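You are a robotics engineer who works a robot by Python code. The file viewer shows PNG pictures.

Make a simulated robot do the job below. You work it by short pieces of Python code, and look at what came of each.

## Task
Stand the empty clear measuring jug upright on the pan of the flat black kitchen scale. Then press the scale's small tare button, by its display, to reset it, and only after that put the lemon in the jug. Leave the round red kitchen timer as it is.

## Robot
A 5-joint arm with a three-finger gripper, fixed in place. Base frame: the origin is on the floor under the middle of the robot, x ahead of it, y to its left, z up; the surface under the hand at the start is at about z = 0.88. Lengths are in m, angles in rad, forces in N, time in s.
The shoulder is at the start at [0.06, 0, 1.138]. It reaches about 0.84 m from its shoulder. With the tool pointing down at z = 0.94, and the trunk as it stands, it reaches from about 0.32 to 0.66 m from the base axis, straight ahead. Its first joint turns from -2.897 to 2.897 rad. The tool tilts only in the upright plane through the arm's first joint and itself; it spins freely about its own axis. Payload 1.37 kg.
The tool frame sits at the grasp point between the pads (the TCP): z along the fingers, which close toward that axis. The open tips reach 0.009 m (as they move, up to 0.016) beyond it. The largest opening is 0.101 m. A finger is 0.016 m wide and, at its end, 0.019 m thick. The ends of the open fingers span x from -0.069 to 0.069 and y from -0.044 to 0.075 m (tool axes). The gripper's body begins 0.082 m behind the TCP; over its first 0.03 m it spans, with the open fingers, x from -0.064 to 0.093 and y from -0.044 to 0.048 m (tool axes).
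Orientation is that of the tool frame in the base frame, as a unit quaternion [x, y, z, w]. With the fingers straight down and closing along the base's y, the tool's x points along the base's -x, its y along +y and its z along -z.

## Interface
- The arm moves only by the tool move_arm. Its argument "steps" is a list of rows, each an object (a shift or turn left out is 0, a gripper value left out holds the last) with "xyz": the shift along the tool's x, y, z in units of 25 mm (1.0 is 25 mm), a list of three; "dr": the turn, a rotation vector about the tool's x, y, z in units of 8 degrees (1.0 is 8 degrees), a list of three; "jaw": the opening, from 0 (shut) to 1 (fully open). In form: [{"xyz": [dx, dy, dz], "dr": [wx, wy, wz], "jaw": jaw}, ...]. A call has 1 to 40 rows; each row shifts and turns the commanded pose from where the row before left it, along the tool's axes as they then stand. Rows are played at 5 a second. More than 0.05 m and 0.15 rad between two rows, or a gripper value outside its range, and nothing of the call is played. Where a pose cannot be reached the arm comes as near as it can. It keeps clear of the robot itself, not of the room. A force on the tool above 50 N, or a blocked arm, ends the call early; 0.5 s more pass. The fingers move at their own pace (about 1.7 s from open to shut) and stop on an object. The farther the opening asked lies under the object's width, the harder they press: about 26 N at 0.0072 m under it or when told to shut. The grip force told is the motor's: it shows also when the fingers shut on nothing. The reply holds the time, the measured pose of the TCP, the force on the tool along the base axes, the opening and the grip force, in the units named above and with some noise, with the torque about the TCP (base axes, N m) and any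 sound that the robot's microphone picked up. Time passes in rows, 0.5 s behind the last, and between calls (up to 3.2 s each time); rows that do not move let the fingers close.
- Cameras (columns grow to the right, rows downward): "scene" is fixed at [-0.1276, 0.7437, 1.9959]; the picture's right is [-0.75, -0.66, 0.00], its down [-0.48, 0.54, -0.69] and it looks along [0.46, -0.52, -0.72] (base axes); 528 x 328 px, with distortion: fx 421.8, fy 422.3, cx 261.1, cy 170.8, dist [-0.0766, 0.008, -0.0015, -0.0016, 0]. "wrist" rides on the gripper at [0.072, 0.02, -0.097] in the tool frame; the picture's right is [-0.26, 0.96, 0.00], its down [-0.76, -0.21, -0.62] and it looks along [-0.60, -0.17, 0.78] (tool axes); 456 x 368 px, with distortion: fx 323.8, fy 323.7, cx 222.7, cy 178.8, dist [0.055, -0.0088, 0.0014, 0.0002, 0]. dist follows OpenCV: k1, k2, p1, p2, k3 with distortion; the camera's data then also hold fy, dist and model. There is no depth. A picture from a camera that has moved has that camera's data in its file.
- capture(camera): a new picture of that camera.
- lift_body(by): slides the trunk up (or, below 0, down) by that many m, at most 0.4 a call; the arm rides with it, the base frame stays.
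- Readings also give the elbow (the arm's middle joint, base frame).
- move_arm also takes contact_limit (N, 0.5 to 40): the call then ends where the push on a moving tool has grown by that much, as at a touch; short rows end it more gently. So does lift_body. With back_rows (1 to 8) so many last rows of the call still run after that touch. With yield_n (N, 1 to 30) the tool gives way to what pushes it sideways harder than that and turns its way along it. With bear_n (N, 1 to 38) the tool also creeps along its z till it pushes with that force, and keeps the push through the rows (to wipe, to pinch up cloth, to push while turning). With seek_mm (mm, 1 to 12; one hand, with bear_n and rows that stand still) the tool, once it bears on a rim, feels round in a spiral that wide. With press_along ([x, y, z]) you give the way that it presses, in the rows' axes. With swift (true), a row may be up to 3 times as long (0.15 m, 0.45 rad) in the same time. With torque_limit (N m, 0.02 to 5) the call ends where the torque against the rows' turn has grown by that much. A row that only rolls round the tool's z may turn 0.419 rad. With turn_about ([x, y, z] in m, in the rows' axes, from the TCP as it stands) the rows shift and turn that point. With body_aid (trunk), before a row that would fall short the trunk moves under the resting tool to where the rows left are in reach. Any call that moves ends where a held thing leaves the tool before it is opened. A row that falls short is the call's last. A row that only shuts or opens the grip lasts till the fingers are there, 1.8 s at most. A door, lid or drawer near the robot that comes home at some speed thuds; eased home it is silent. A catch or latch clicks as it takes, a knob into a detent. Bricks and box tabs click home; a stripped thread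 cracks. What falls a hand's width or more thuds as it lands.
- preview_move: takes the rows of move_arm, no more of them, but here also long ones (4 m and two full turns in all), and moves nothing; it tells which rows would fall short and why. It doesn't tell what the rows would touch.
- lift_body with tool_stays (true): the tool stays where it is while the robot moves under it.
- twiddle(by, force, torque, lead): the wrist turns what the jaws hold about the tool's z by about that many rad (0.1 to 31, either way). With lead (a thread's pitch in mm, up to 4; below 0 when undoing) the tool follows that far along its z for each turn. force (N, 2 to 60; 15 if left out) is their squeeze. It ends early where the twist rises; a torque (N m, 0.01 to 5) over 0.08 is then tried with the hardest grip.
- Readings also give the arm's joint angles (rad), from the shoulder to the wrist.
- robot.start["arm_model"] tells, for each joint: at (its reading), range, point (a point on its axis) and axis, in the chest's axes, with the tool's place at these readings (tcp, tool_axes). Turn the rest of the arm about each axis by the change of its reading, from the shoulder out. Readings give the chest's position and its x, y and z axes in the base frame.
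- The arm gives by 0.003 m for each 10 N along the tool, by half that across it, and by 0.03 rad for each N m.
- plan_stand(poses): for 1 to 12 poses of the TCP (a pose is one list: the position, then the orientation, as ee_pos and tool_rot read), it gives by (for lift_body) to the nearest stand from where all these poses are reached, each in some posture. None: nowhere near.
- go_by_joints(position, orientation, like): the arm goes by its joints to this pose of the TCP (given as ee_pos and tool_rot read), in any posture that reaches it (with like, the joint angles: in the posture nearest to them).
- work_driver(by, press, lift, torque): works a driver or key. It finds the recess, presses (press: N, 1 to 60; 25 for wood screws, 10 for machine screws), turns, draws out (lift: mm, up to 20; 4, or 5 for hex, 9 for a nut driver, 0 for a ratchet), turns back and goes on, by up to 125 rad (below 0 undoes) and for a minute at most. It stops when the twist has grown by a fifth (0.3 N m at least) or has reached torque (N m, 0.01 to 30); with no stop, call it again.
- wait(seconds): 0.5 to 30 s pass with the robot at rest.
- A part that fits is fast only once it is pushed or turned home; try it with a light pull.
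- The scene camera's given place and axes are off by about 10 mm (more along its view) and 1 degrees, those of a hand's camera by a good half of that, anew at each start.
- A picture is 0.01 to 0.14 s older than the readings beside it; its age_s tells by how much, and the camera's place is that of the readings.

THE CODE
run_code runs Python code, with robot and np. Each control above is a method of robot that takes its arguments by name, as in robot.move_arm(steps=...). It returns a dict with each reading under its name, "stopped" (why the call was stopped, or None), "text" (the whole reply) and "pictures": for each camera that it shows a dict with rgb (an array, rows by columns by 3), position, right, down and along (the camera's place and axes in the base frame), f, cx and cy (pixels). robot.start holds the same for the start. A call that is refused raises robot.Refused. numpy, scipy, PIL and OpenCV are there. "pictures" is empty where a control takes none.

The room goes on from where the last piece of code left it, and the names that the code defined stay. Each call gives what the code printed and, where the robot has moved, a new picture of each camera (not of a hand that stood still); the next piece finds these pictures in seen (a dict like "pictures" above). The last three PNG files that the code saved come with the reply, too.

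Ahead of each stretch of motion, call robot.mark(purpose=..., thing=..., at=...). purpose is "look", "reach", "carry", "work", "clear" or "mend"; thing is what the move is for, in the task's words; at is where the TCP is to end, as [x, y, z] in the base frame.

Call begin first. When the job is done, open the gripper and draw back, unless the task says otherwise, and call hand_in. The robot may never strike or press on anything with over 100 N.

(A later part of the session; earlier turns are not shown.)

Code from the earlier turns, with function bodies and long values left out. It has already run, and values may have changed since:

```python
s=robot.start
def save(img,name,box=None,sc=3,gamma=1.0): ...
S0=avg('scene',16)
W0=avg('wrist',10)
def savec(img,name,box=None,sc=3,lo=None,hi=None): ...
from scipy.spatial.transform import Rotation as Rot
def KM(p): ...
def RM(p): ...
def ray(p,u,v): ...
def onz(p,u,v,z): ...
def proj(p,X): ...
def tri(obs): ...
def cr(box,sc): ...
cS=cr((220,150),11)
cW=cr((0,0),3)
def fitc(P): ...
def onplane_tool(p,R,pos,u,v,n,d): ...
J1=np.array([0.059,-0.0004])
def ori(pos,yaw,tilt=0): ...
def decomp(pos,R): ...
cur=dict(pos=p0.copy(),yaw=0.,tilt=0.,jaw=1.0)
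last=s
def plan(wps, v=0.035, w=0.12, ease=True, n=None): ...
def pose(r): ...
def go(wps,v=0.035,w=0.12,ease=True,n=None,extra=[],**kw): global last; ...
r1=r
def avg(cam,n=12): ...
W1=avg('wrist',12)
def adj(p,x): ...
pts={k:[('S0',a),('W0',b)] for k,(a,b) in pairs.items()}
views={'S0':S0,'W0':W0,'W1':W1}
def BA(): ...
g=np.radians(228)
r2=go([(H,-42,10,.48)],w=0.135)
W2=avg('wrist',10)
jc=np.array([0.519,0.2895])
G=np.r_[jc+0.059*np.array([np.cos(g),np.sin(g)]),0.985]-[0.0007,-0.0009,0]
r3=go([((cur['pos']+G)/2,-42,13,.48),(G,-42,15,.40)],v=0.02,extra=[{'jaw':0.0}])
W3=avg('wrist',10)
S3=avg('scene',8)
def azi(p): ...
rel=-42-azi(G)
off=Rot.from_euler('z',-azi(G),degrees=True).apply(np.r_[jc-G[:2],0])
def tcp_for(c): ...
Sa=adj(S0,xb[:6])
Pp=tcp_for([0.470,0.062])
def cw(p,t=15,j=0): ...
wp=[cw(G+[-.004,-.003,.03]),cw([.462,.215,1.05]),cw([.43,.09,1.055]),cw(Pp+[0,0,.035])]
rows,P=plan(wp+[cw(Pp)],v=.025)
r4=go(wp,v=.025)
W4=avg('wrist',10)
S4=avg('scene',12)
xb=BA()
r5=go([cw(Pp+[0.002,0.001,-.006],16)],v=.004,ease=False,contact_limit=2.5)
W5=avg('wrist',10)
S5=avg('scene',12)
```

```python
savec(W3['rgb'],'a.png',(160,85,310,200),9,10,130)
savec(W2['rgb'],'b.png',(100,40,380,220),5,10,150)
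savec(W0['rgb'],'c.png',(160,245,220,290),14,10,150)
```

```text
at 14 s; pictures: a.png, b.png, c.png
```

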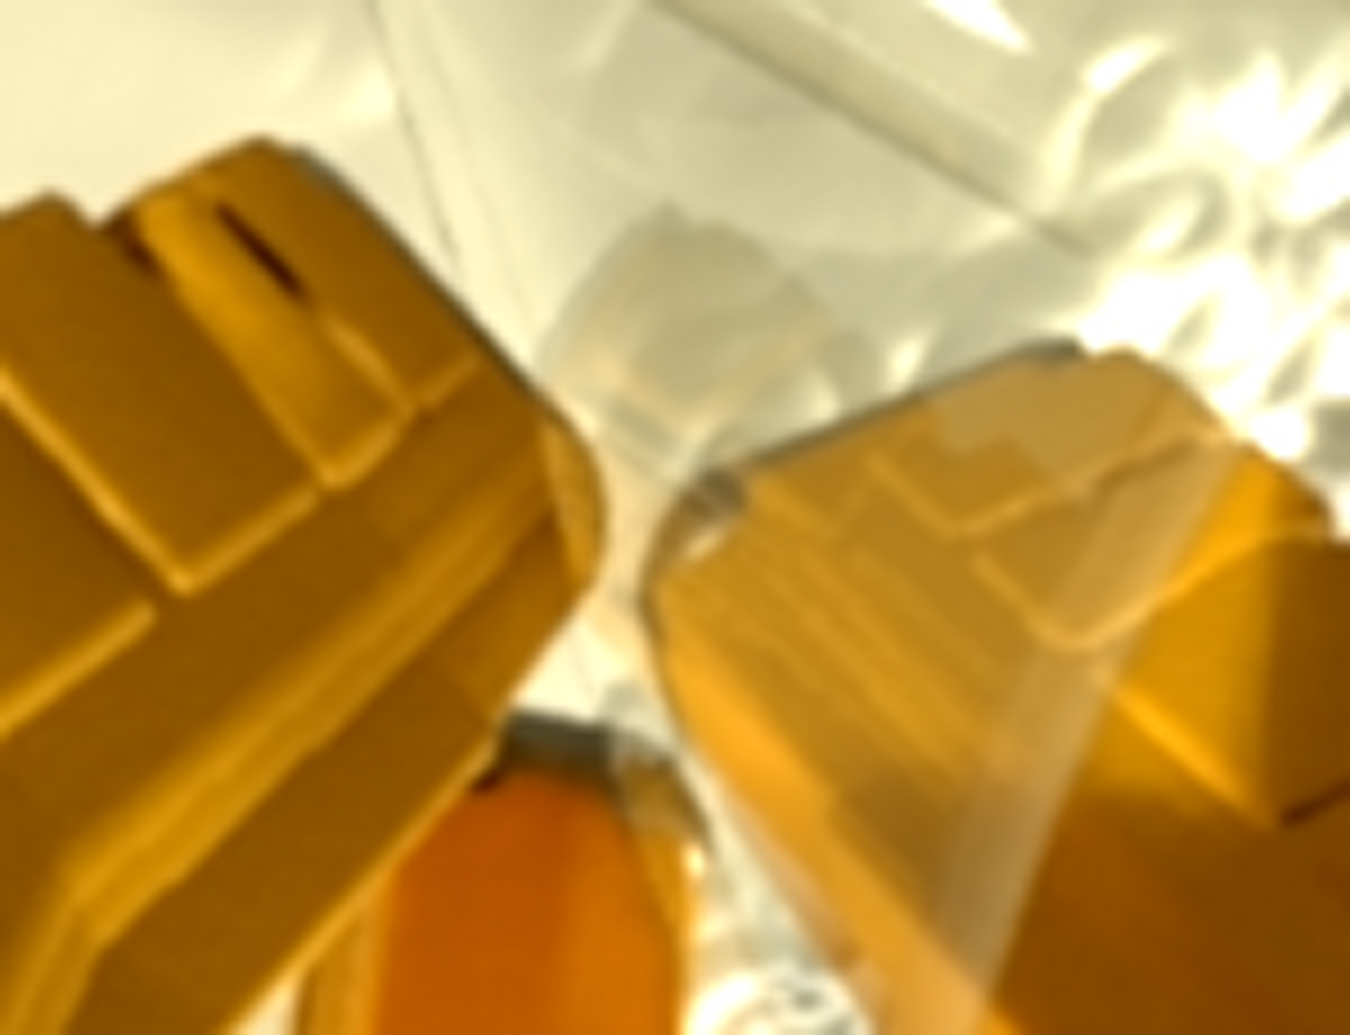

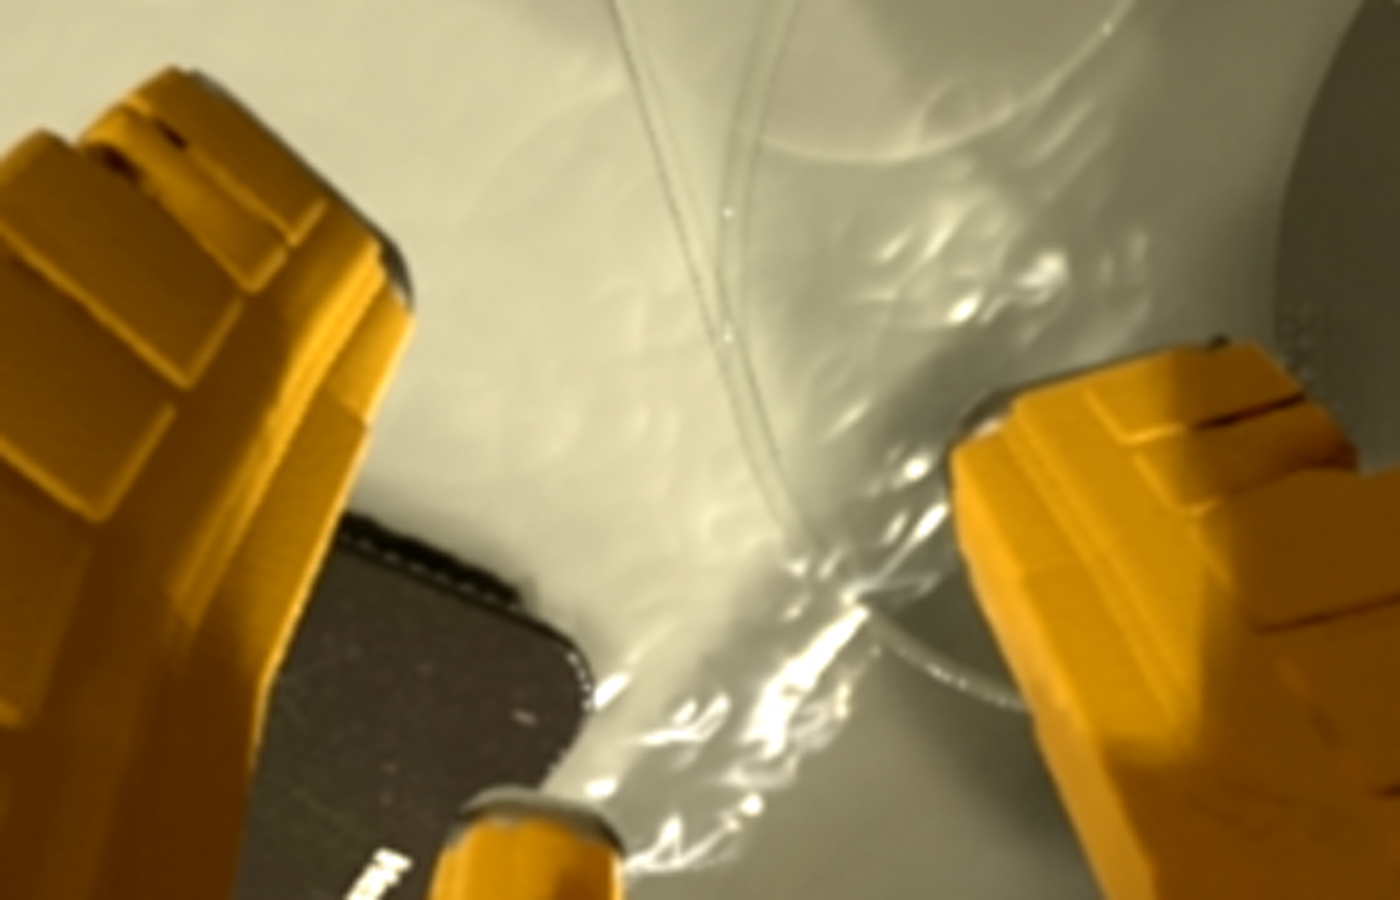

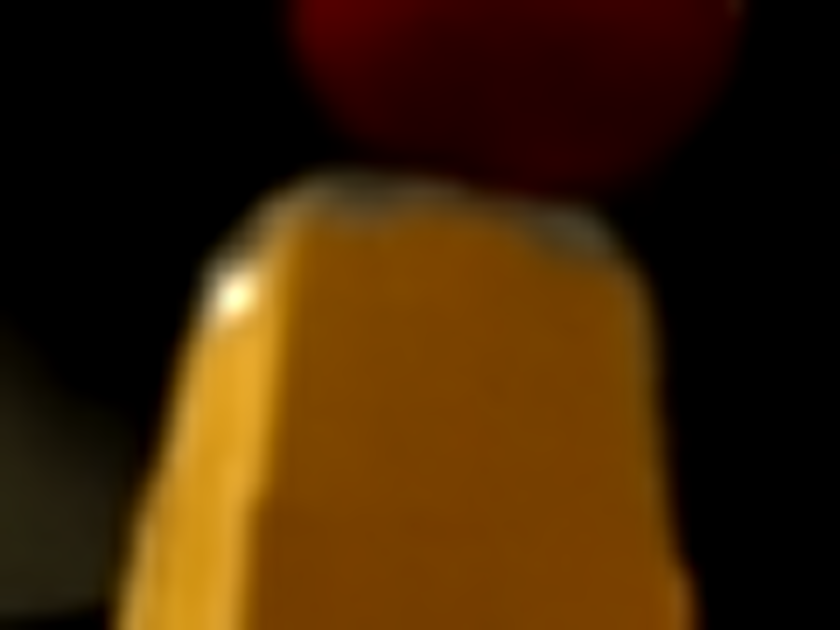

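```python
def toolcam(p,r):
    pp,R=pose(r); q=dict(p); q['position']=R.T@(np.array(p['position'])-pp); M=R.T@RM(p); q['right'],q['down'],q['along']=M.T; return q
for p,r in [(W0,s),(W1,r1),(W2,r2),(W3,r3),(W4,r4),(W5,r5)]:
    q=toolcam(p,r); print(q['position'],q['along'])
tcs=[toolcam(p,r) for p,r in [(W0,s),(W1,r1),(W2,r2),(W3,r3),(W4,r4),(W5,r5)]]
TC=dict(tcs[0]); TC['position']=np.mean([q['position'] for q in tcs],0); TC['right'],TC['down'],TC['along']=Rot.from_matrix(np.array([RM(q) for q in tcs])).mean().as_matrix().T
Ta=adj(TC,xb[6:12]); print(Ta['position'],'TCP px',proj(Ta,[0,0,0])*3,proj(TC,[0,0,0])*3)
def fing(T,uv,ang,side):
    a=np.radians(ang); er=np.array([np.cos(a),np.sin(a),0]); et=np.array([-np.sin(a),np.cos(a),0])
    o=T['position'];d=ray(T,*uv);X=o+d*(side-et@o)/(et@d); return np.array([X@er,X[2]])
c3=cr((160,85),9); c2=cr((100,40),5)
for nm,c,prs in [('shut',c3,[((585,580),(660,585)),((540,410),(745,475)),((470,365),(875,455)),((415,405),(955,530)),((335,485),(1070,645)),((185,590),(1285,825)),((300,150),(1070,345)),((262,140),(1125,352))]),
                 ('half',c2,[((412,315),(952,455)),((378,240),(1015,400)),((320,203),(1090,390)),((292,245),(1130,440)),((252,290),(1180,510)),((187,385),(1255,630)),((195,72),(1222,340)),((172,68),(1255,345))]),
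                 ('shut',cW,[((405,600),(995,607)),((320,755),(1080,727)),((250,1022),(1195,903)),((305,390),(1128,550)),((80,592),(1272,680))])]:
    for a,b in prs:
        best=min(np.arange(0,.014,.0005),key=lambda h:np.linalg.norm(fing(Ta,c(*a),-30,h)-fing(Ta,c(*b),90,-h)))
        print(nm,a,'h',round(best,4),fing(Ta,c(*a),-30,best),fing(Ta,c(*b),90,-best),'| .007',fing(Ta,c(*a),-30,.007),fing(Ta,c(*b),90,-.007))
```

```text
[ 0.0733  0.0191 -0.0953] [-0.5984 -0.167   0.7836]
[ 0.0742  0.0201 -0.0964] [-0.5975 -0.1627  0.7852]
[ 0.0724  0.0185 -0.0958] [-0.5971 -0.1631  0.7854]
[ 0.0712  0.0191 -0.0957] [-0.6004 -0.1645  0.7826]
[ 0.0714  0.0202 -0.0943] [-0.5997 -0.1651  0.783 ]
[ 0.0715  0.0183 -0.0971] [-0.5985 -0.1634  0.7843]
[ 0.0678  0.0198 -0.0947] TCP px [[666.5464 508.9721]] [[673.0374 530.3306]]
shut (585, 580) h 0.0065 [0.0052 0.001 ] [0.0057 0.0015] | .007 [ 0.0057 -0.0001] [0.0058 0.0007]
shut (540, 410) h 0.0095 [0.0107 0.0038] [0.0099 0.0032] | .007 [0.0084 0.0097] [0.0095 0.0074]
shut (470, 365) h 0.01 [0.0148 0.0014] [0.015  0.0016] | .007 [0.0123 0.0085] [0.0148 0.0066]
shut (415, 405) h 0.0105 [ 0.0175 -0.0056] [ 0.0175 -0.0055] | .007 [0.0148 0.0021] [ 0.0174 -0.0001]
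shut (335, 485) h 0.0105 [ 0.0204 -0.0143] [ 0.0206 -0.014 ] | .007 [ 0.0179 -0.0073] [ 0.0206 -0.0091]
shut (185, 590) h 0.011 [ 0.0253 -0.0262] [ 0.0255 -0.026 ] | .007 [ 0.023  -0.0194] [ 0.0259 -0.0212]
shut (300, 150) h 0.0095 [0.0234 0.0075] [0.0231 0.0072] | .007 [0.0218 0.0136] [0.0232 0.0116]
shut (262, 140) h 0.0095 [0.025  0.0058] [0.025  0.0057] | .007 [0.0236 0.0118] [0.0252 0.01  ]
half (412, 315) h 0.009 [0.0269 0.0018] [0.0261 0.0013] | .007 [0.0259 0.0064] [0.0263 0.0045]
half (378, 240) h 0.01 [0.0311 0.005 ] [0.0311 0.0047] | .007 [0.0298 0.0123] [0.0316 0.0099]
half (320, 203) h 0.01 [0.0354 0.0033] [0.0358 0.0038] | .007 [0.0344 0.0105] [0.0367 0.0089]
half (292, 245) h 0.01 [ 0.036  -0.0042] [ 0.0368 -0.0034] | .007 [0.0351 0.0025] [0.0376 0.0013]
half (252, 290) h 0.0105 [ 0.0373 -0.013 ] [ 0.0375 -0.0128] | .007 [ 0.0363 -0.006 ] [ 0.0385 -0.0078]
half (187, 385) h 0.01 [ 0.0382 -0.0244] [ 0.0383 -0.0244] | .007 [ 0.0374 -0.0193] [ 0.0393 -0.0208]
half (195, 72) h 0.0095 [0.0453 0.0071] [0.0452 0.0071] | .007 [0.0451 0.0132] [0.0462 0.0114]
half (172, 68) h 0.0095 [0.0465 0.0052] [0.0468 0.0054] | .007 [0.0463 0.0112] [0.048  0.0097]
shut (405, 600) h 0.0035 [ 0.0295 -0.0422] [ 0.0316 -0.0299] | .007 [ 0.0309 -0.0461] [ 0.0309 -0.0335]
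shut (320, 755) h 0.0085 [ 0.0332 -0.0613] [ 0.0332 -0.0482] | .007 [ 0.0327 -0.0601] [ 0.0335 -0.047 ]
shut (250, 1022) h 0.0135 [ 0.034 -0.077] [ 0.034  -0.0647] | .007 [ 0.0314 -0.0739] [ 0.0356 -0.0611]
shut (305, 390) h 0.0035 [ 0.0426 -0.0281] [ 0.0441 -0.0258] | .007 [ 0.043 -0.033] [ 0.0428 -0.0296]
shut (80, 592) h 0.0055 [ 0.0469 -0.0568] [ 0.0475 -0.0442] | .007 [ 0.047  -0.0581] [ 0.0469 -0.0454]
at 14 s; pictures: none, as the robot has not moved
```

```python
cur['pos']=np.array([0.418,0.0398,1.0028]); cur['tilt']=15.9; y0=cur['yaw']
def ftip(r=0.0225,z=0.011,ang=-30): return np.array([r*np.cos(np.radians(ang)),r*np.sin(np.radians(ang)),z])
Bt=np.array([0.365,0.0055,0.904]); Rb=ori([.384,.006,.92],-29,13); PB=Bt-Rb@ftip(); print(PB)
up=np.array([0.403,0.037,1.07])
wpA=[(cur['pos']+[-.006,-.001,.03],y0,14,.44),(up,y0,12,.44)]
wpB=[([0.378,0.014,1.066],-52,12,.2),([0.375,0.007,1.01],-36,12.5,0),(PB+[-.002,0,.022],-29,13,0)]
rows,P=plan(wpA+wpB+[(PB-[0,0,.008],-29,13,0)],v=.022); print(robot.preview_move(steps=rows)['text']); print(P)
```

```text
[0.3844 0.0058 0.9198]
every row is in reach
[[  0.4167   0.0396   1.0099 -66.0047  15.4288   0.1487]
 [  0.4139   0.0391   1.024  -66.0047  14.5304   0.3864]
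 [  0.4096   0.0384   1.0463 -66.0047  13.2487   0.44  ]
 [  0.4049   0.0375   1.0682 -66.0047  12.0954   0.44  ]
 [  0.3952   0.0316   1.0695 -63.5846  12.       0.396 ]
 [  0.3812   0.018    1.0675 -55.5999  12.       0.2568]
 [  0.377    0.012    1.0614 -48.7265  12.0325   0.1521]
 [  0.3756   0.0089   1.0405 -42.1256  12.2248   0.0583]
 [  0.375    0.0072   1.0153 -36.8621  12.4559   0.0027]
 [  0.3758   0.0066   0.9946 -33.6682  12.6399   0.    ]
 [  0.3783   0.0061   0.9742 -30.9943  12.8343   0.    ]
 [  0.3812   0.0059   0.9537 -29.3046  12.9733   0.    ]
 [  0.3831   0.0058   0.9333 -29.      13.       0.    ]
 [  0.384    0.0058   0.919  -29.      13.       0.    ]
 [  0.3844   0.0058   0.9118 -29.      13.       0.    ]]
at 14 s; pictures: scene, wrist
```

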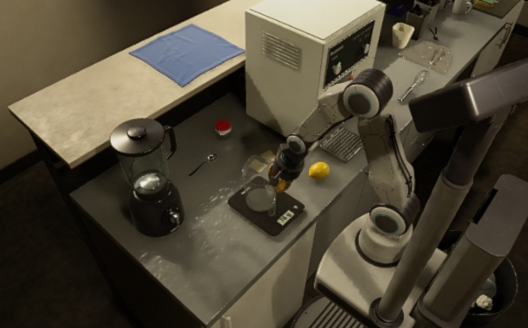

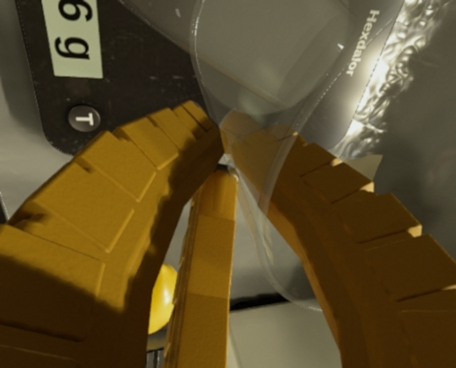

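```python
def go(wps,v=0.035,w=0.12,ease=True,n=None,extra=[],pre=[],**kw):
    global last
    for e in pre:
        if 'jaw' in e: cur['jaw']=e['jaw']
    rows,P=plan(wps,v,w,ease,n)
    r=robot.move_arm(steps=pre+rows+extra,**kw); last=r
    q=P[-1]; cur.update(pos=q[:3].copy(),yaw=q[3],tilt=q[4],jaw=q[5])
    for e in extra:
        if 'jaw' in e: cur['jaw']=e['jaw']
    p,R=pose(r)
    print(r['text']); print('err',p-cur['pos'],'yaw,tilt',decomp(p,R),'stopped',r['stopped'])
    return r
robot.mark(purpose='clear',thing='clear measuring jug',at=up.tolist())
r6=go([(up,y0,12,.42)],v=.022,pre=[{'jaw':.42}])
W6=avg('wrist',10); S6=avg('scene',12)
savec(W6['rgb'],'a.png',None,3); savec(S6['rgb'],'b.png',(190,110,340,250),7)
```

```text
clock: 16.0
ee_pos: [0.4029, 0.0351, 1.0723]
tool_rot: [0.542, 0.833, 0.066, 0.082]
contact_force: [0.5, -0.1, -0.1]
moment: [-0.01, 0.01, -0.01]
opening: 0.0412
grip_force: 3.4
joint angles: [-0.099, 0.157, 0.0, 2.215, 0.0, 0.559, 1.253]
elbow: [0.148, 0.009, 1.4636]
joints allow a turn about the tool's z of: [1.745, -4.189]
trunk travel left (down, up): [-0.537, 0.053]
chest position: [-0.0007, 0.0007, 1.1372]
chest axes: [[1.0, 0.0, 0.0004], [0.0, 1.0, -0.0007], [-0.0004, 0.0007, 1.0]]
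err [-0.0001 -0.0019  0.0023] yaw,tilt (np.float64(-66.0983708253346), np.float64(12.092142911009486)) stopped None
at 16 s; pictures: scene, wrist, a.png, b.png
```

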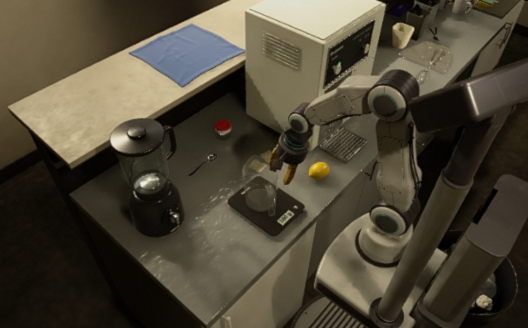

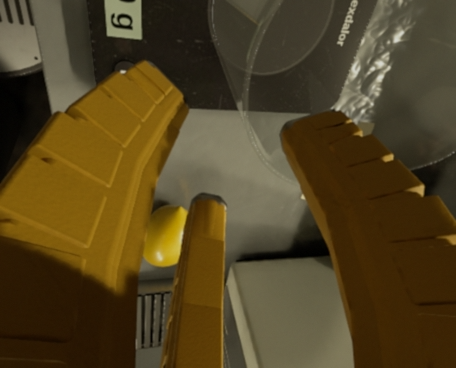

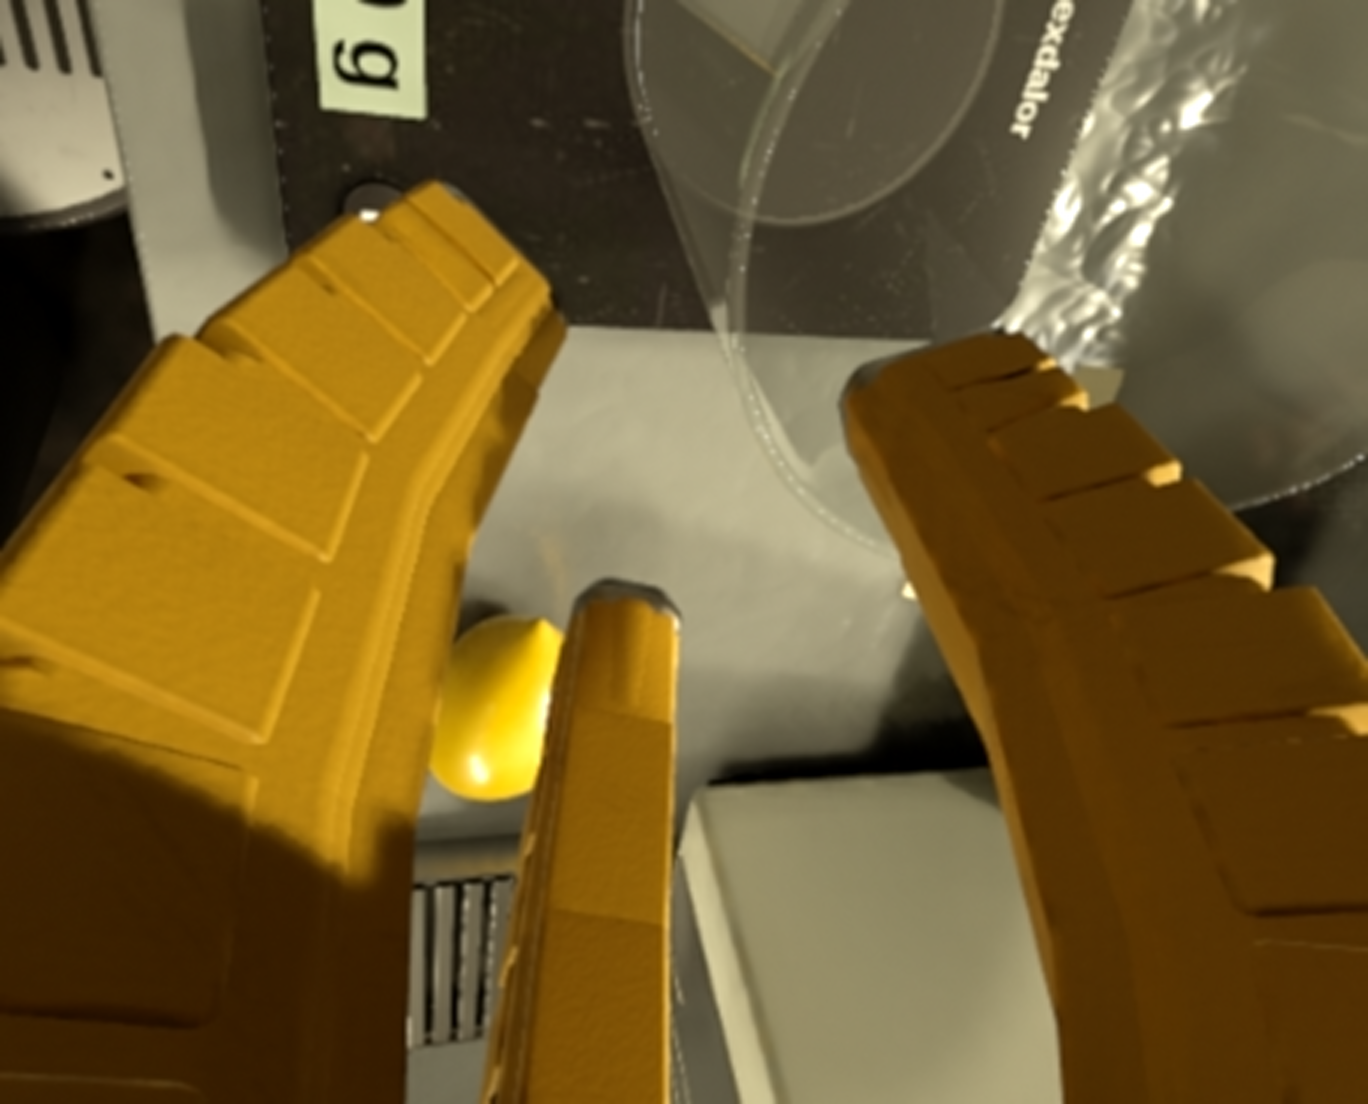

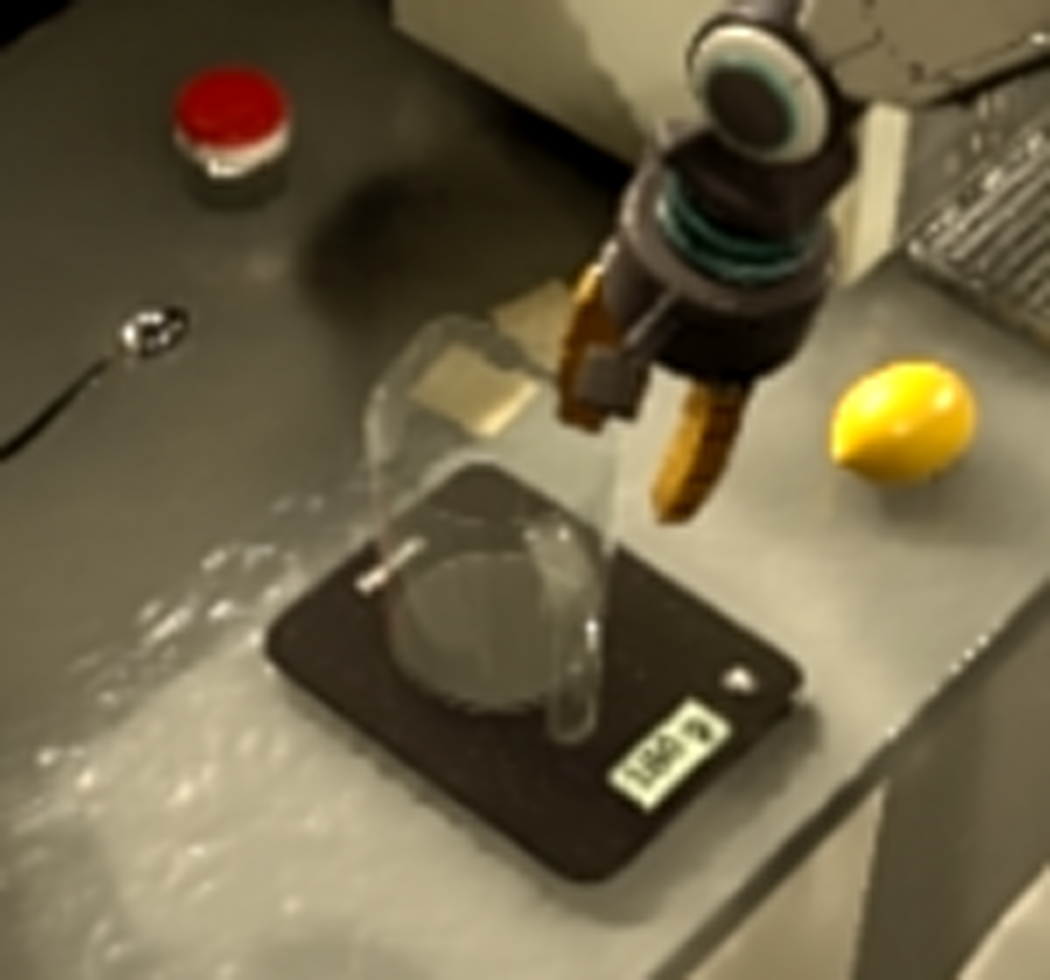

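```python
W6a=adj(W6,xb[6:12])
rim6=[cW(*q) for q in [(838,5),(790,75),(755,160),(740,250),(735,325),(755,410),(795,480),(850,535),(1260,502),(1350,463)]]
base6=[cW(*q) for q in [(1000,10),(985,80),(945,150),(880,203),(800,223),(720,210),(660,155),(635,95),(627,30)]]
print(fitc([onz(W6a,*q,.903) for q in base6]),fitc([onz(W6a,*q,1.045) for q in rim6[:8]]))
cur['pos']+=[0,-.001,.0015]
robot.mark(purpose='reach',thing="scale's tare button",at=PB.tolist())
r7=go(wpB,v=.024)
W7=avg('wrist',10); S7=avg('scene',12)
savec(W7['rgb'],'a.png',None,3); savec(S7['rgb'],'b.png',(210,120,350,250),8)
```

```text
(array([0.4746, 0.06  ]), np.float64(0.0492963985283813), np.float64(0.0007096523841613005)) (array([0.4749, 0.0619]), np.float64(0.05979466351266198), np.float64(0.0004307164251088353))
clock: 18.4
ee_pos: [0.3819, 0.0058, 0.941]
tool_rot: [0.25, 0.962, 0.029, 0.109]
contact_force: [-0.5, 0.4, -0.3]
moment: [-0.02, -0.01, -0.02]
opening: 0.0001
grip_force: 22.9
joint angles: [-0.014, 0.476, 0.0, 2.477, 0.0, -0.038, 0.524]
elbow: [0.246, 0.0029, 1.4229]
joints allow a turn about the tool's z of: [2.443, -3.491]
trunk travel left (down, up): [-0.537, 0.053]
chest position: [-0.0005, 0.0006, 1.1372]
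chest axes: [[1.0, 0.0, 0.0002], [0.0, 1.0, -0.0007], [-0.0002, 0.0007, 1.0]]
err [-0.0005 -0.     -0.0008] yaw,tilt (np.float64(-29.115383557029304), np.float64(12.947100688753562)) stopped None
at 18 s; pictures: scene, wrist, a.png, b.png
```

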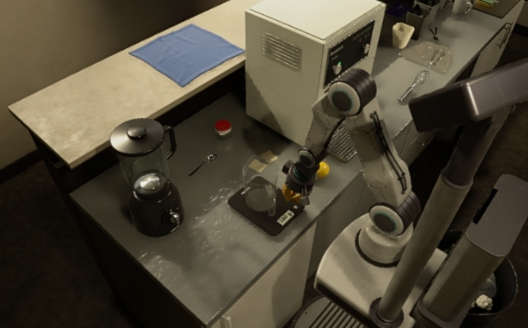

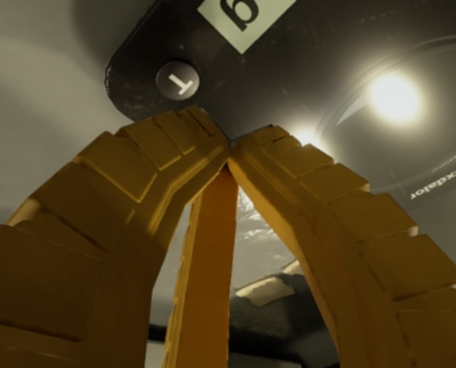

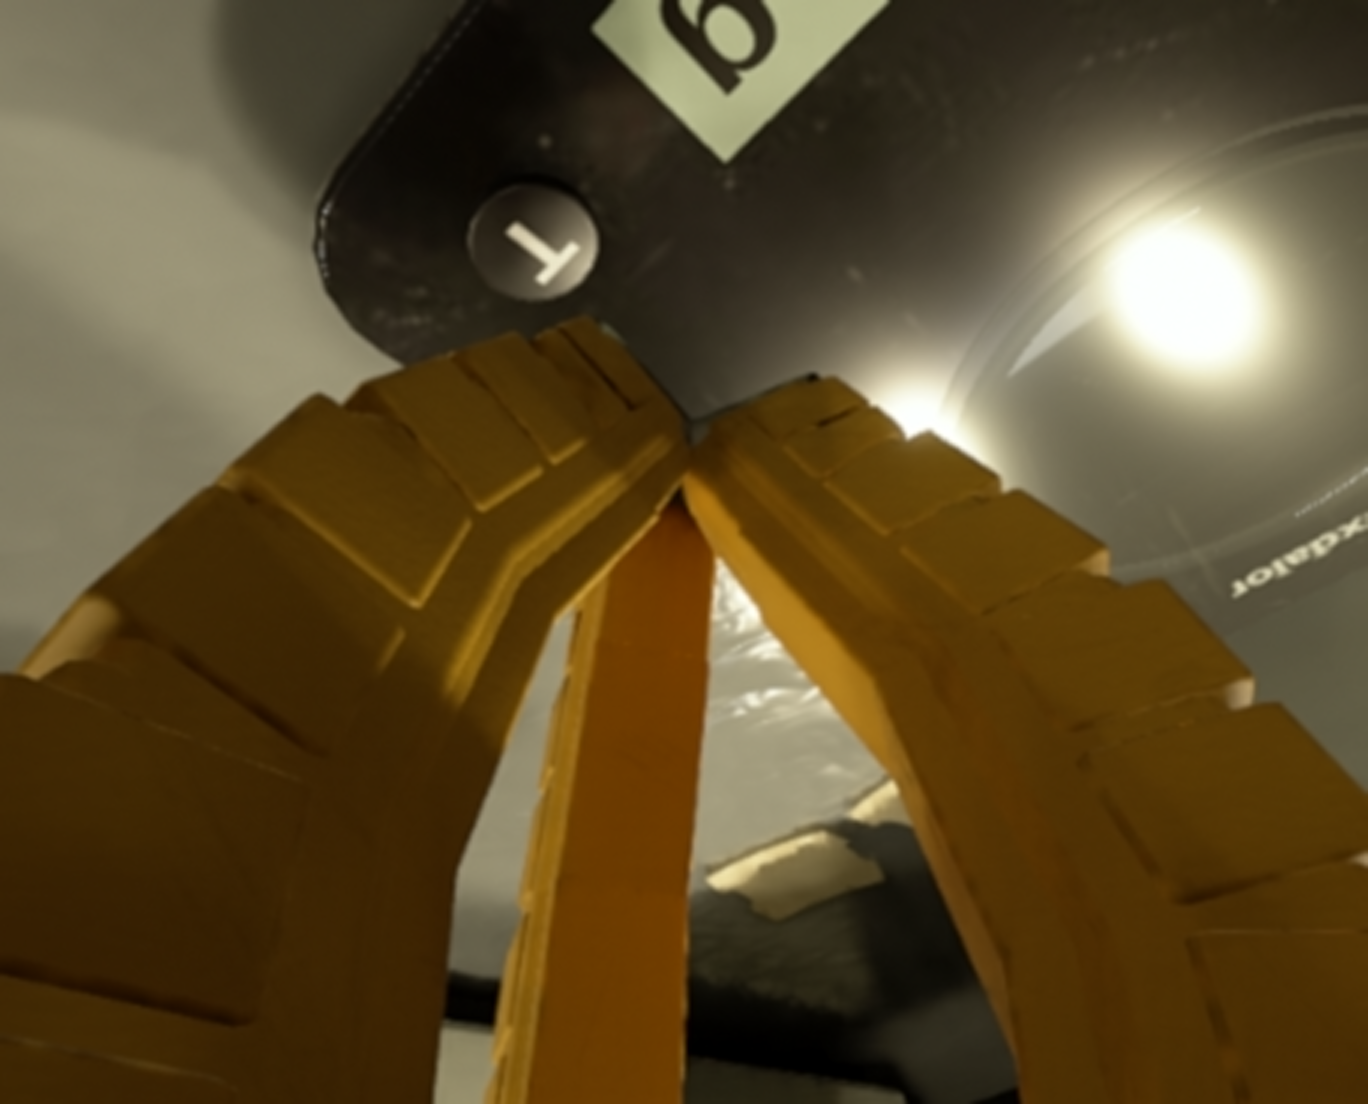

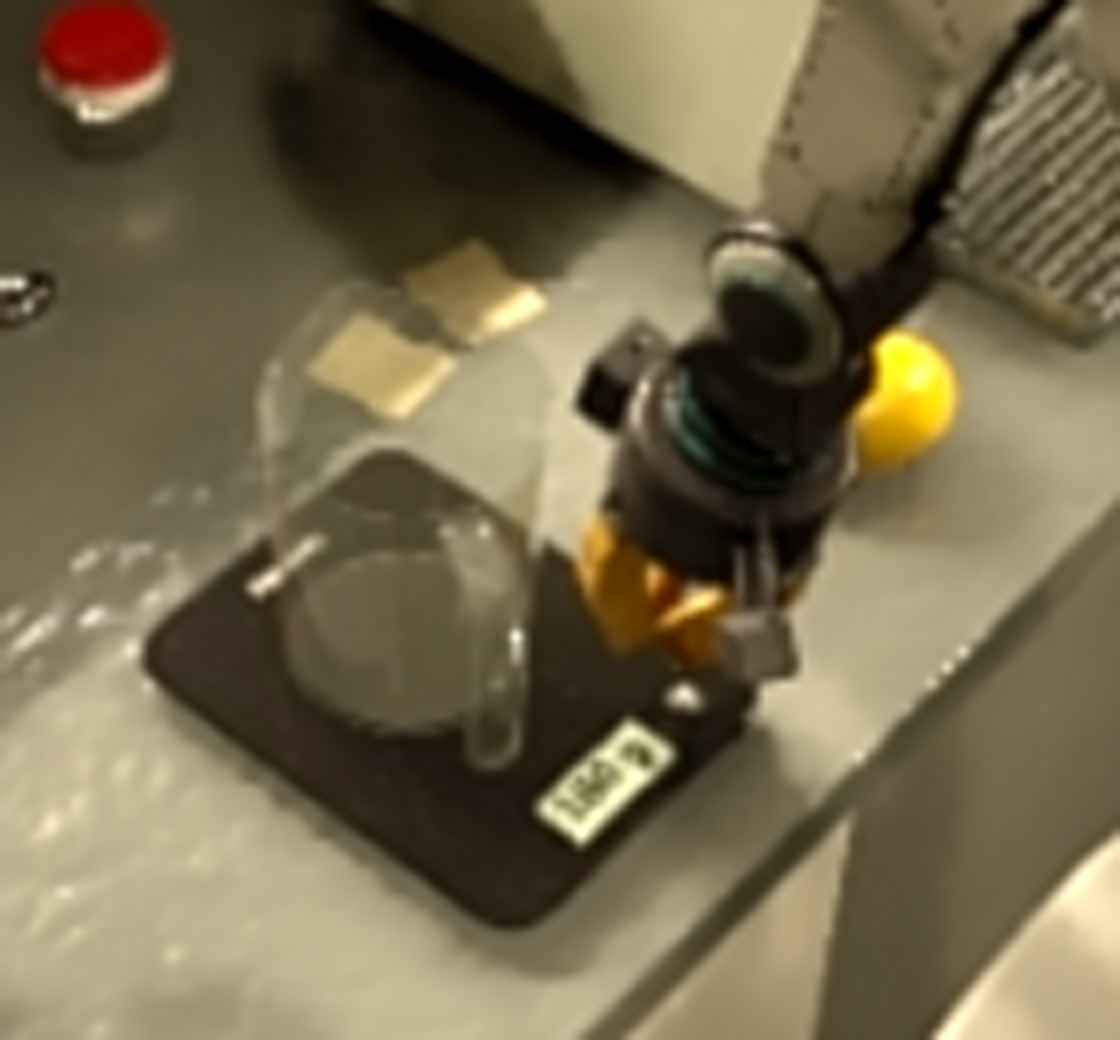

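```python
views.update(W5=W5,W6=W6,W7=W7)
pts['T']+=[('W5',cW(253,358)),('W7',cW(535,247))]
pts['d1']+=[('W5',cW(162,227)),('W6',cW(321,108)),('W7',cW(592,30))]
pts['d2']+=[('W5',cW(309,236)),('W6',cW(427,119)),('W7',cW(726,163))]
pts['logo'].append(('W5',cW(1088,128))); pts['sachet1 a']+=[('W5',cW(1148,464)),('W6',cW(1124,368)),('W7',cW(886,878))]
pts['s1 c'].append(('W7',cW(706,880))); pts['s1 d'].append(('W7',cW(826,829)))
pts['nip']=[('S0',cS(984,284)),('W6',cW(543,619))]
xb=BA()
Ta=adj(TC,xb[6:12]); print(Ta['position'],'TCP px',proj(Ta,[0,0,0])*3)
for a,b in [((605,322),(815,374)),((590,316),(833,377)),((555,462),(818,474)),((480,512),(888,532))]:
    best=min(np.arange(0,.014,.0005),key=lambda h:np.linalg.norm(fing(Ta,cW(*a),-30,h)-fing(Ta,cW(*b),90,-h)))
    print(a,'h',round(best,4),fing(Ta,cW(*a),-30,best),fing(Ta,cW(*b),90,-best),'| .008',fing(Ta,cW(*a),-30,.008),fing(Ta,cW(*b),90,-.008))
W7a=adj(W7,xb[6:12]); zb=xb[18+3*list(pts).index('T')+2]
print(fitc([onz(W7a,*cW(*q),zb) for q in [(469,243),(535,186),(598,240),(537,300)]]))
```

```text
cost 332.74593180303657 201
S [-0.0023  0.0007 -0.0031 -0.0033  0.0084 -0.0046] W [ 0.0014  0.0036  0.0066  0.0064 -0.0157 -0.0017] [0.0008 0.0023 0.0029 0.0022 0.0031 0.002 ]
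table,jug [0.8774 0.5203 0.2868 0.0485 0.059  1.0243] [0.0033 0.0009 0.0006 0.0004 0.0003 0.0036]
logo [0.5392 0.0591 0.8988] [0.0014 0.0009 0.0037]
sachet1 a [ 0.6258 -0.0436  0.8792] [0.0021 0.0017 0.0036]
s1 b [ 0.6318 -0.089   0.8787] [0.0022 0.0022 0.0039]
s1 c [ 0.5777 -0.1065  0.8758] [0.003  0.0085 0.0068]
s1 d [ 0.5828 -0.0877  0.8505] [0.0094 0.0205 0.0169]
s2 c [ 0.5669 -0.1495  0.884 ] [0.0065 0.0073 0.0132]
s2 d [ 0.5727 -0.1022  0.8885] [0.0057 0.0052 0.0112]
timer [ 0.8082 -0.1035  0.9341] [0.0028 0.0028 0.0034]
spoon end [0.7506 0.1356 0.8808] [0.0027 0.0016 0.004 ]
spoon bowl [0.7518 0.0184 0.8876] [0.0064 0.0025 0.008 ]
two [0.6018 0.3046 0.9438] [0.0046 0.0008 0.0064]
one [0.6038 0.3048 0.9718] [0.0039 0.0008 0.0052]
l [0.6004 0.3111 0.8965] [0.0062 0.0011 0.0096]
T [0.3639 0.0051 0.9028] [0.0009 0.0007 0.0039]
d1 [0.3518 0.0301 0.9019] [0.0009 0.0006 0.0039]
d2 [0.3761 0.0295 0.9005] [0.0009 0.0006 0.0038]
nip [ 0.4148 -0.1384  0.902 ] [0.0019 0.0078 0.0092]
[ 0.0653  0.0187 -0.0928] TCP px [[676.8025 505.9128]]
(605, 322) h 0.0075 [0.0192 0.0101] [0.0188 0.0099] | .008 [0.0195 0.0089] [0.0188 0.009 ]
(590, 316) h 0.0075 [0.0213 0.0085] [0.0207 0.0083] | .008 [0.0216 0.0073] [0.0207 0.0074]
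(555, 462) h 0.0 [ 0.0177 -0.0092] [0.0168 0.0004] | .008 [ 0.0225 -0.0229] [ 0.017 -0.011]
(480, 512) h 0.0 [ 0.0242 -0.0241] [ 0.0227 -0.0125] | .008 [ 0.028  -0.0353] [ 0.0222 -0.0224]
(array([0.3637, 0.0055]), np.float64(0.008406644148785912), np.float64(8.689923253434976e-05))
at 18 s; pictures: none, as the robot has not moved
```

```python
for k in ['sachet1 a','s1 c','s1 d']: pts[k]=[o for o in pts[k] if o[0]!='W7']
pts['s2 c'].append(('W7',cW(706,880))); pts['s2 d'].append(('W7',cW(826,829)))
xb=BA()
Ta=adj(TC,xb[6:12]); print(Ta['position'],'TCP px',proj(Ta,[0,0,0])*3)
for a,b in [((605,322),(815,374)),((590,316),(833,377))]:
    best=min(np.arange(0,.014,.0005),key=lambda h:np.linalg.norm(fing(Ta,cW(*a),-30,h)-fing(Ta,cW(*b),90,-h)))
    print(a,'h',round(best,4),fing(Ta,cW(*a),-30,best),fing(Ta,cW(*b),90,-best),'| .008',fing(Ta,cW(*a),-30,.008),fing(Ta,cW(*b),90,-.008))
i=18+3*list(pts).index('T'); Bt=xb[i:i+3]; PB=Bt-Rb@ftip(.019,.010); print(Bt,PB)
rows,P=plan([(PB-[0,0,.008],-29,13,0)],v=.003,ease=False); print(robot.preview_move(steps=rows)['text'])
```

```text
cost 28.12935327333736 199
S [ 0.0015  0.0008  0.0038 -0.0056  0.0046 -0.0063] W [-0.0004  0.0005  0.01    0.0054 -0.0079 -0.0019] [0.0007 0.0021 0.0029 0.002  0.0026 0.0019]
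table,jug [0.8764 0.5193 0.2875 0.0482 0.0588 1.0211] [0.0035 0.0009 0.0006 0.0004 0.0003 0.0036]
logo [0.5404 0.0598 0.8945] [0.0013 0.0008 0.0036]
sachet1 a [ 0.6243 -0.0402  0.8787] [0.0022 0.0016 0.0037]
s1 b [ 0.6308 -0.0851  0.8776] [0.0022 0.002  0.004 ]
s1 c [ 0.575  -0.0909  0.881 ] [0.0015 0.002  0.0036]
s1 d [ 0.5689 -0.047   0.8779] [0.0015 0.0018 0.0037]
s2 c [ 0.5679 -0.1461  0.8805] [0.0018 0.0016 0.0031]
s2 d [ 0.5756 -0.1004  0.881 ] [0.0018 0.0014 0.0032]
timer [ 0.8074 -0.0991  0.9322] [0.003  0.0028 0.0036]
spoon end [0.749  0.1387 0.8789] [0.0027 0.0015 0.0041]
spoon bowl [0.7514 0.0216 0.8849] [0.0061 0.0023 0.0077]
two [0.5998 0.3054 0.9424] [0.0045 0.0008 0.0062]
one [0.6022 0.3056 0.9697] [0.0038 0.0008 0.0051]
l [0.5978 0.3118 0.897 ] [0.0058 0.001  0.009 ]
T [0.365  0.0041 0.8966] [0.0009 0.0006 0.0036]
d1 [0.3526 0.0292 0.8953] [0.0009 0.0006 0.0036]
d2 [0.3771 0.0289 0.8943] [0.0009 0.0006 0.0035]
nip [ 0.4164 -0.137   0.899 ] [0.0019 0.0075 0.0089]
[ 0.0661  0.0171 -0.0882] TCP px [[684.774  530.8652]]
(605, 322) h 0.0045 [0.0182 0.0209] [0.0181 0.0206] | .008 [0.0207 0.0121] [0.018  0.0144]
(590, 316) h 0.0045 [0.0205 0.0192] [0.0201 0.0188] | .008 [0.0228 0.0105] [0.0199 0.0128]
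[0.365  0.0041 0.8966] [0.3812 0.0044 0.9106]
every row is in reach
at 18 s; pictures: scene, wrist
```

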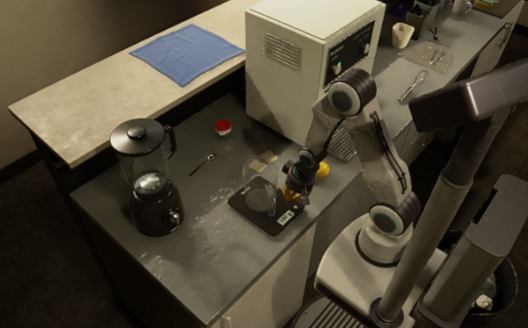

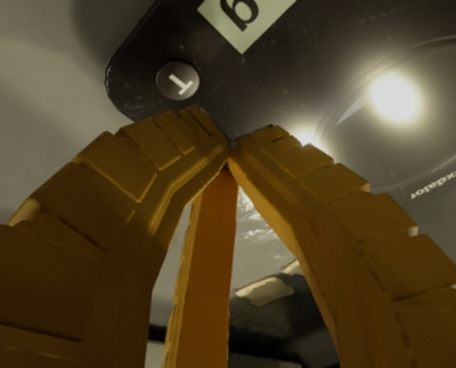

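```python
Rn=ori(cur['pos'],-29,13)
def row(d): return {'xyz':(Rn.T@np.array(d)/.025).tolist(),'jaw':0.0}
dxy=np.array([0.3815,0.005])-cur['pos'][:2]
rows=[row([*(dxy/4),-.005])]*4+[row([0,0,-.0015])]*12+[row([-.001,0,.008]),row([-.002,0,.016])]
robot.mark(purpose='work',thing="scale's tare button",at=[0.3815,0.005,0.912])
r8=robot.move_arm(steps=rows,contact_limit=4.5,back_rows=2); print(r8['text'])
W8=avg('wrist',10); S8=avg('scene',12)
savec(W8['rgb'],'a.png',None,3); savec(S8['rgb'],'b.png',(210,120,350,250),8)
```

```text
clock: 22.2
ee_pos: [0.3791, 0.0044, 0.9379]
tool_rot: [0.251, 0.961, 0.029, 0.109]
contact_force: [0.1, -0.1, -0.8]
moment: [0.01, 0.0, 0.0]
opening: 0.0001
grip_force: 22.8
joint angles: [-0.012, 0.487, 0.0, 2.494, 0.0, -0.065, 0.524]
elbow: [0.2489, 0.0017, 1.4206]
joints allow a turn about the tool's z of: [2.443, -3.491]
a touch in row 12; it went on from row 17
trunk travel left (down, up): [-0.537, 0.053]
chest position: [-0.0005, 0.0006, 1.1371]
chest axes: [[1.0, 0.0, 0.0002], [0.0, 1.0, -0.0007], [-0.0002, 0.0007, 1.0]]
heard: click
at 22 s; pictures: scene, wrist, a.png, b.png
```

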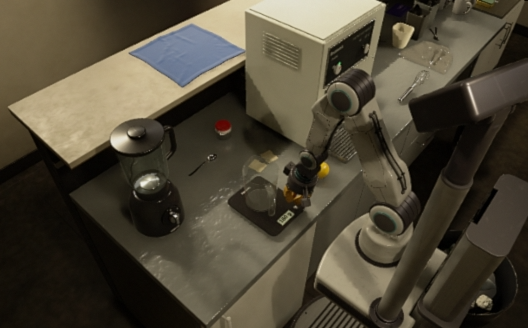

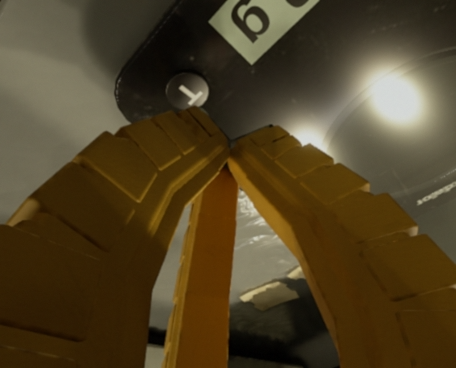

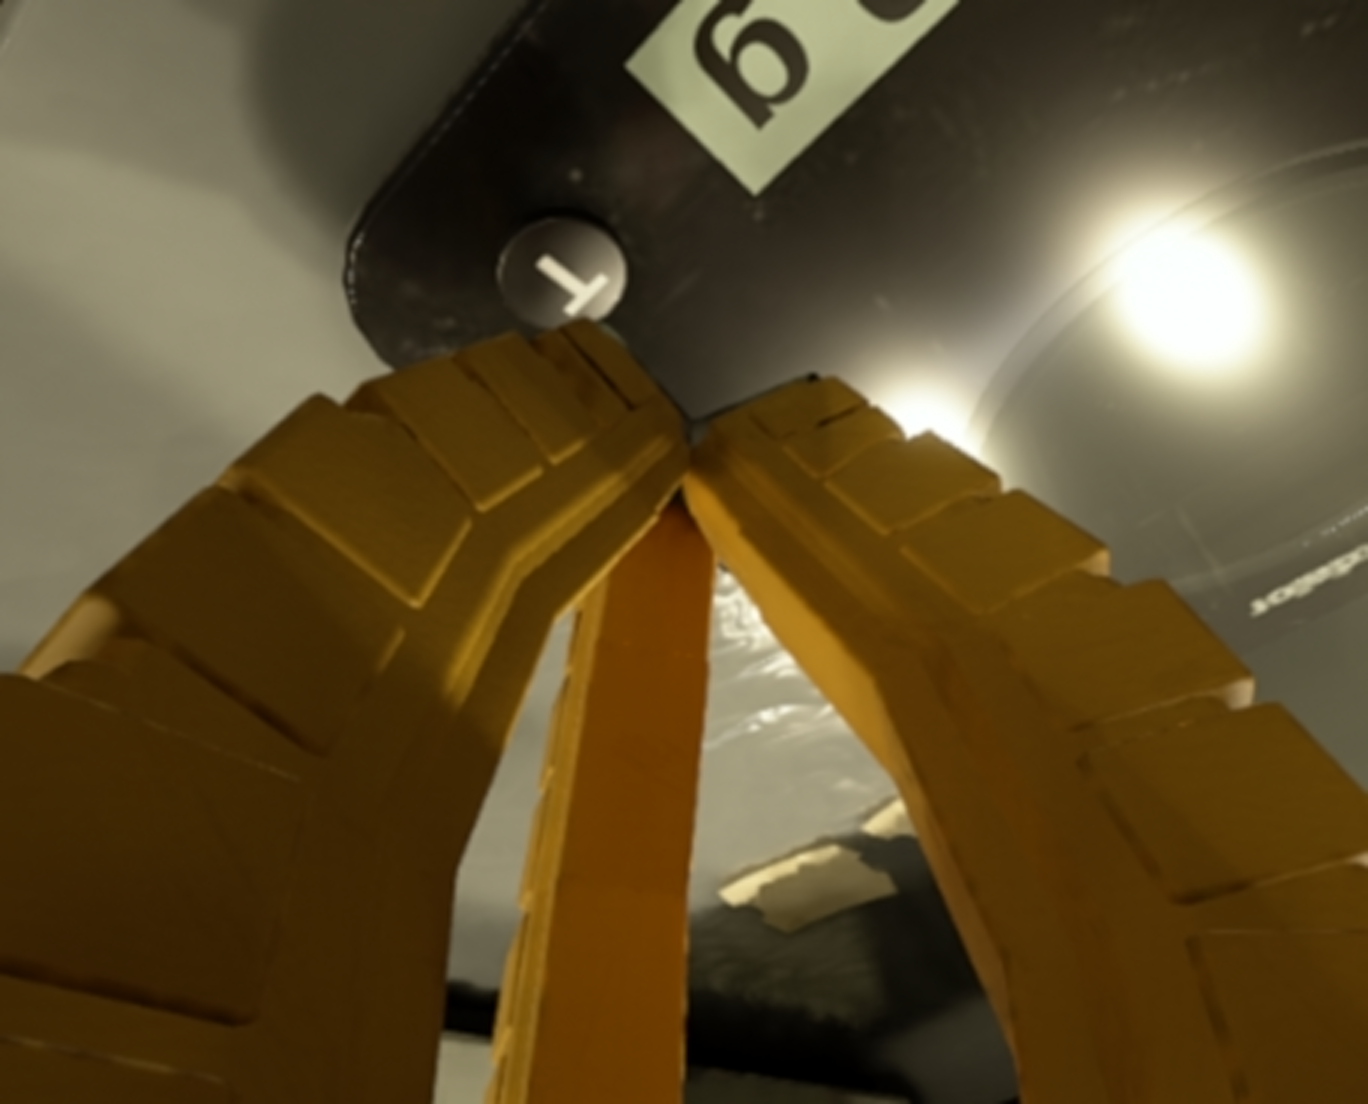

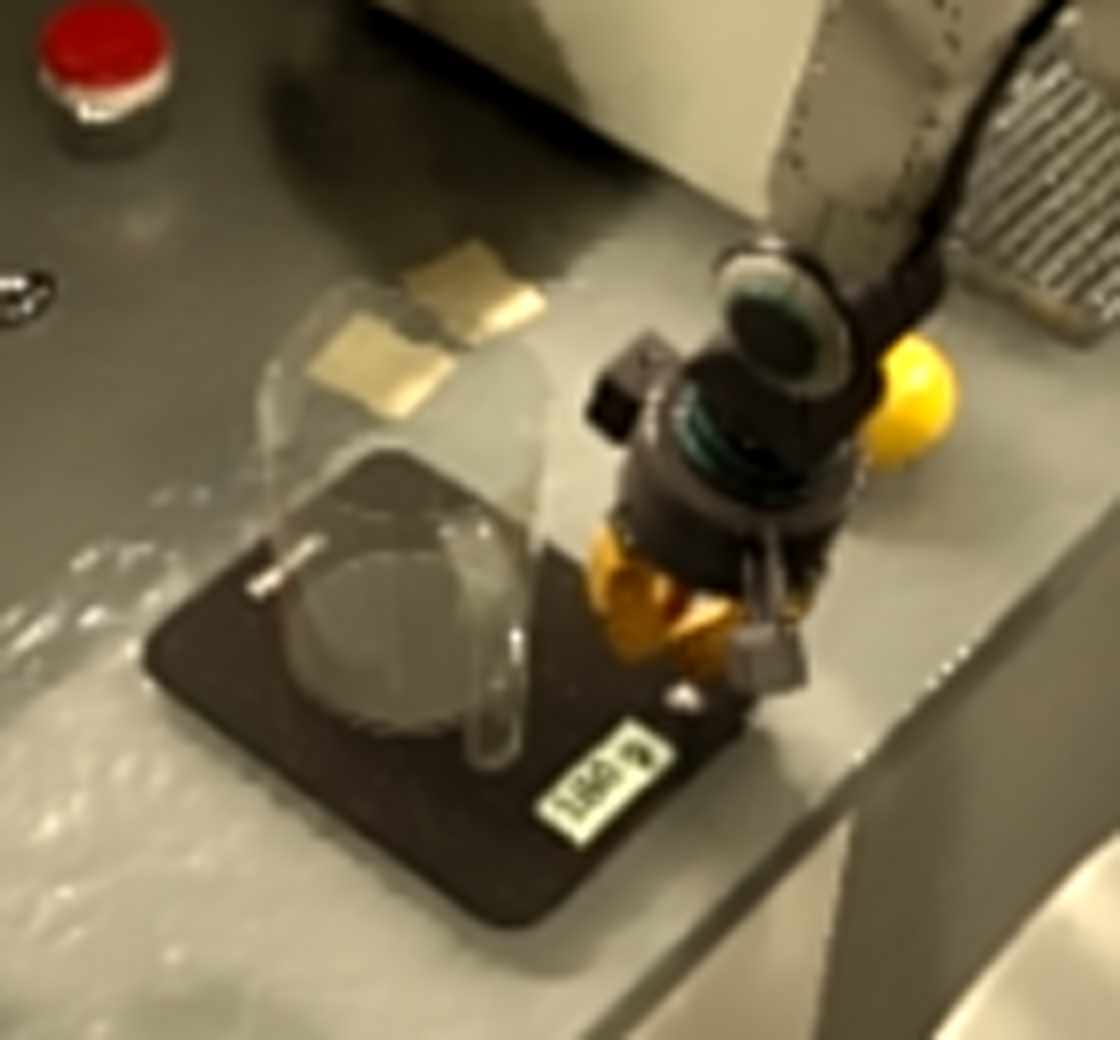

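```python
r=robot.wait(seconds=1.0); print(r['text'])
S9=avg('scene',12); W9=avg('wrist',4)
savec(S9['rgb'],'b.png',(210,120,350,250),8); savec(W9['rgb'],'a.png',None,2)
```

```text
clock: 23.2
ee_pos: [0.3791, 0.0044, 0.9377]
tool_rot: [0.251, 0.961, 0.029, 0.109]
contact_force: [-0.6, -0.4, -0.4]
mean force: [0.12, 0.09, 0.09]
moment: [0.0, -0.03, 0.03]
opening: 0.0001
grip_force: 22.2
joint angles: [-0.012, 0.487, 0.0, 2.494, 0.0, -0.065, 0.524]
elbow: [0.2489, 0.0017, 1.4206]
trunk travel left (down, up): [-0.537, 0.053]
chest position: [-0.0006, 0.0006, 1.1372]
chest axes: [[1.0, 0.0, 0.0002], [0.0, 1.0, -0.0007], [-0.0002, 0.0007, 1.0]]
at 23 s; pictures: scene, wrist, b.png, a.png
```

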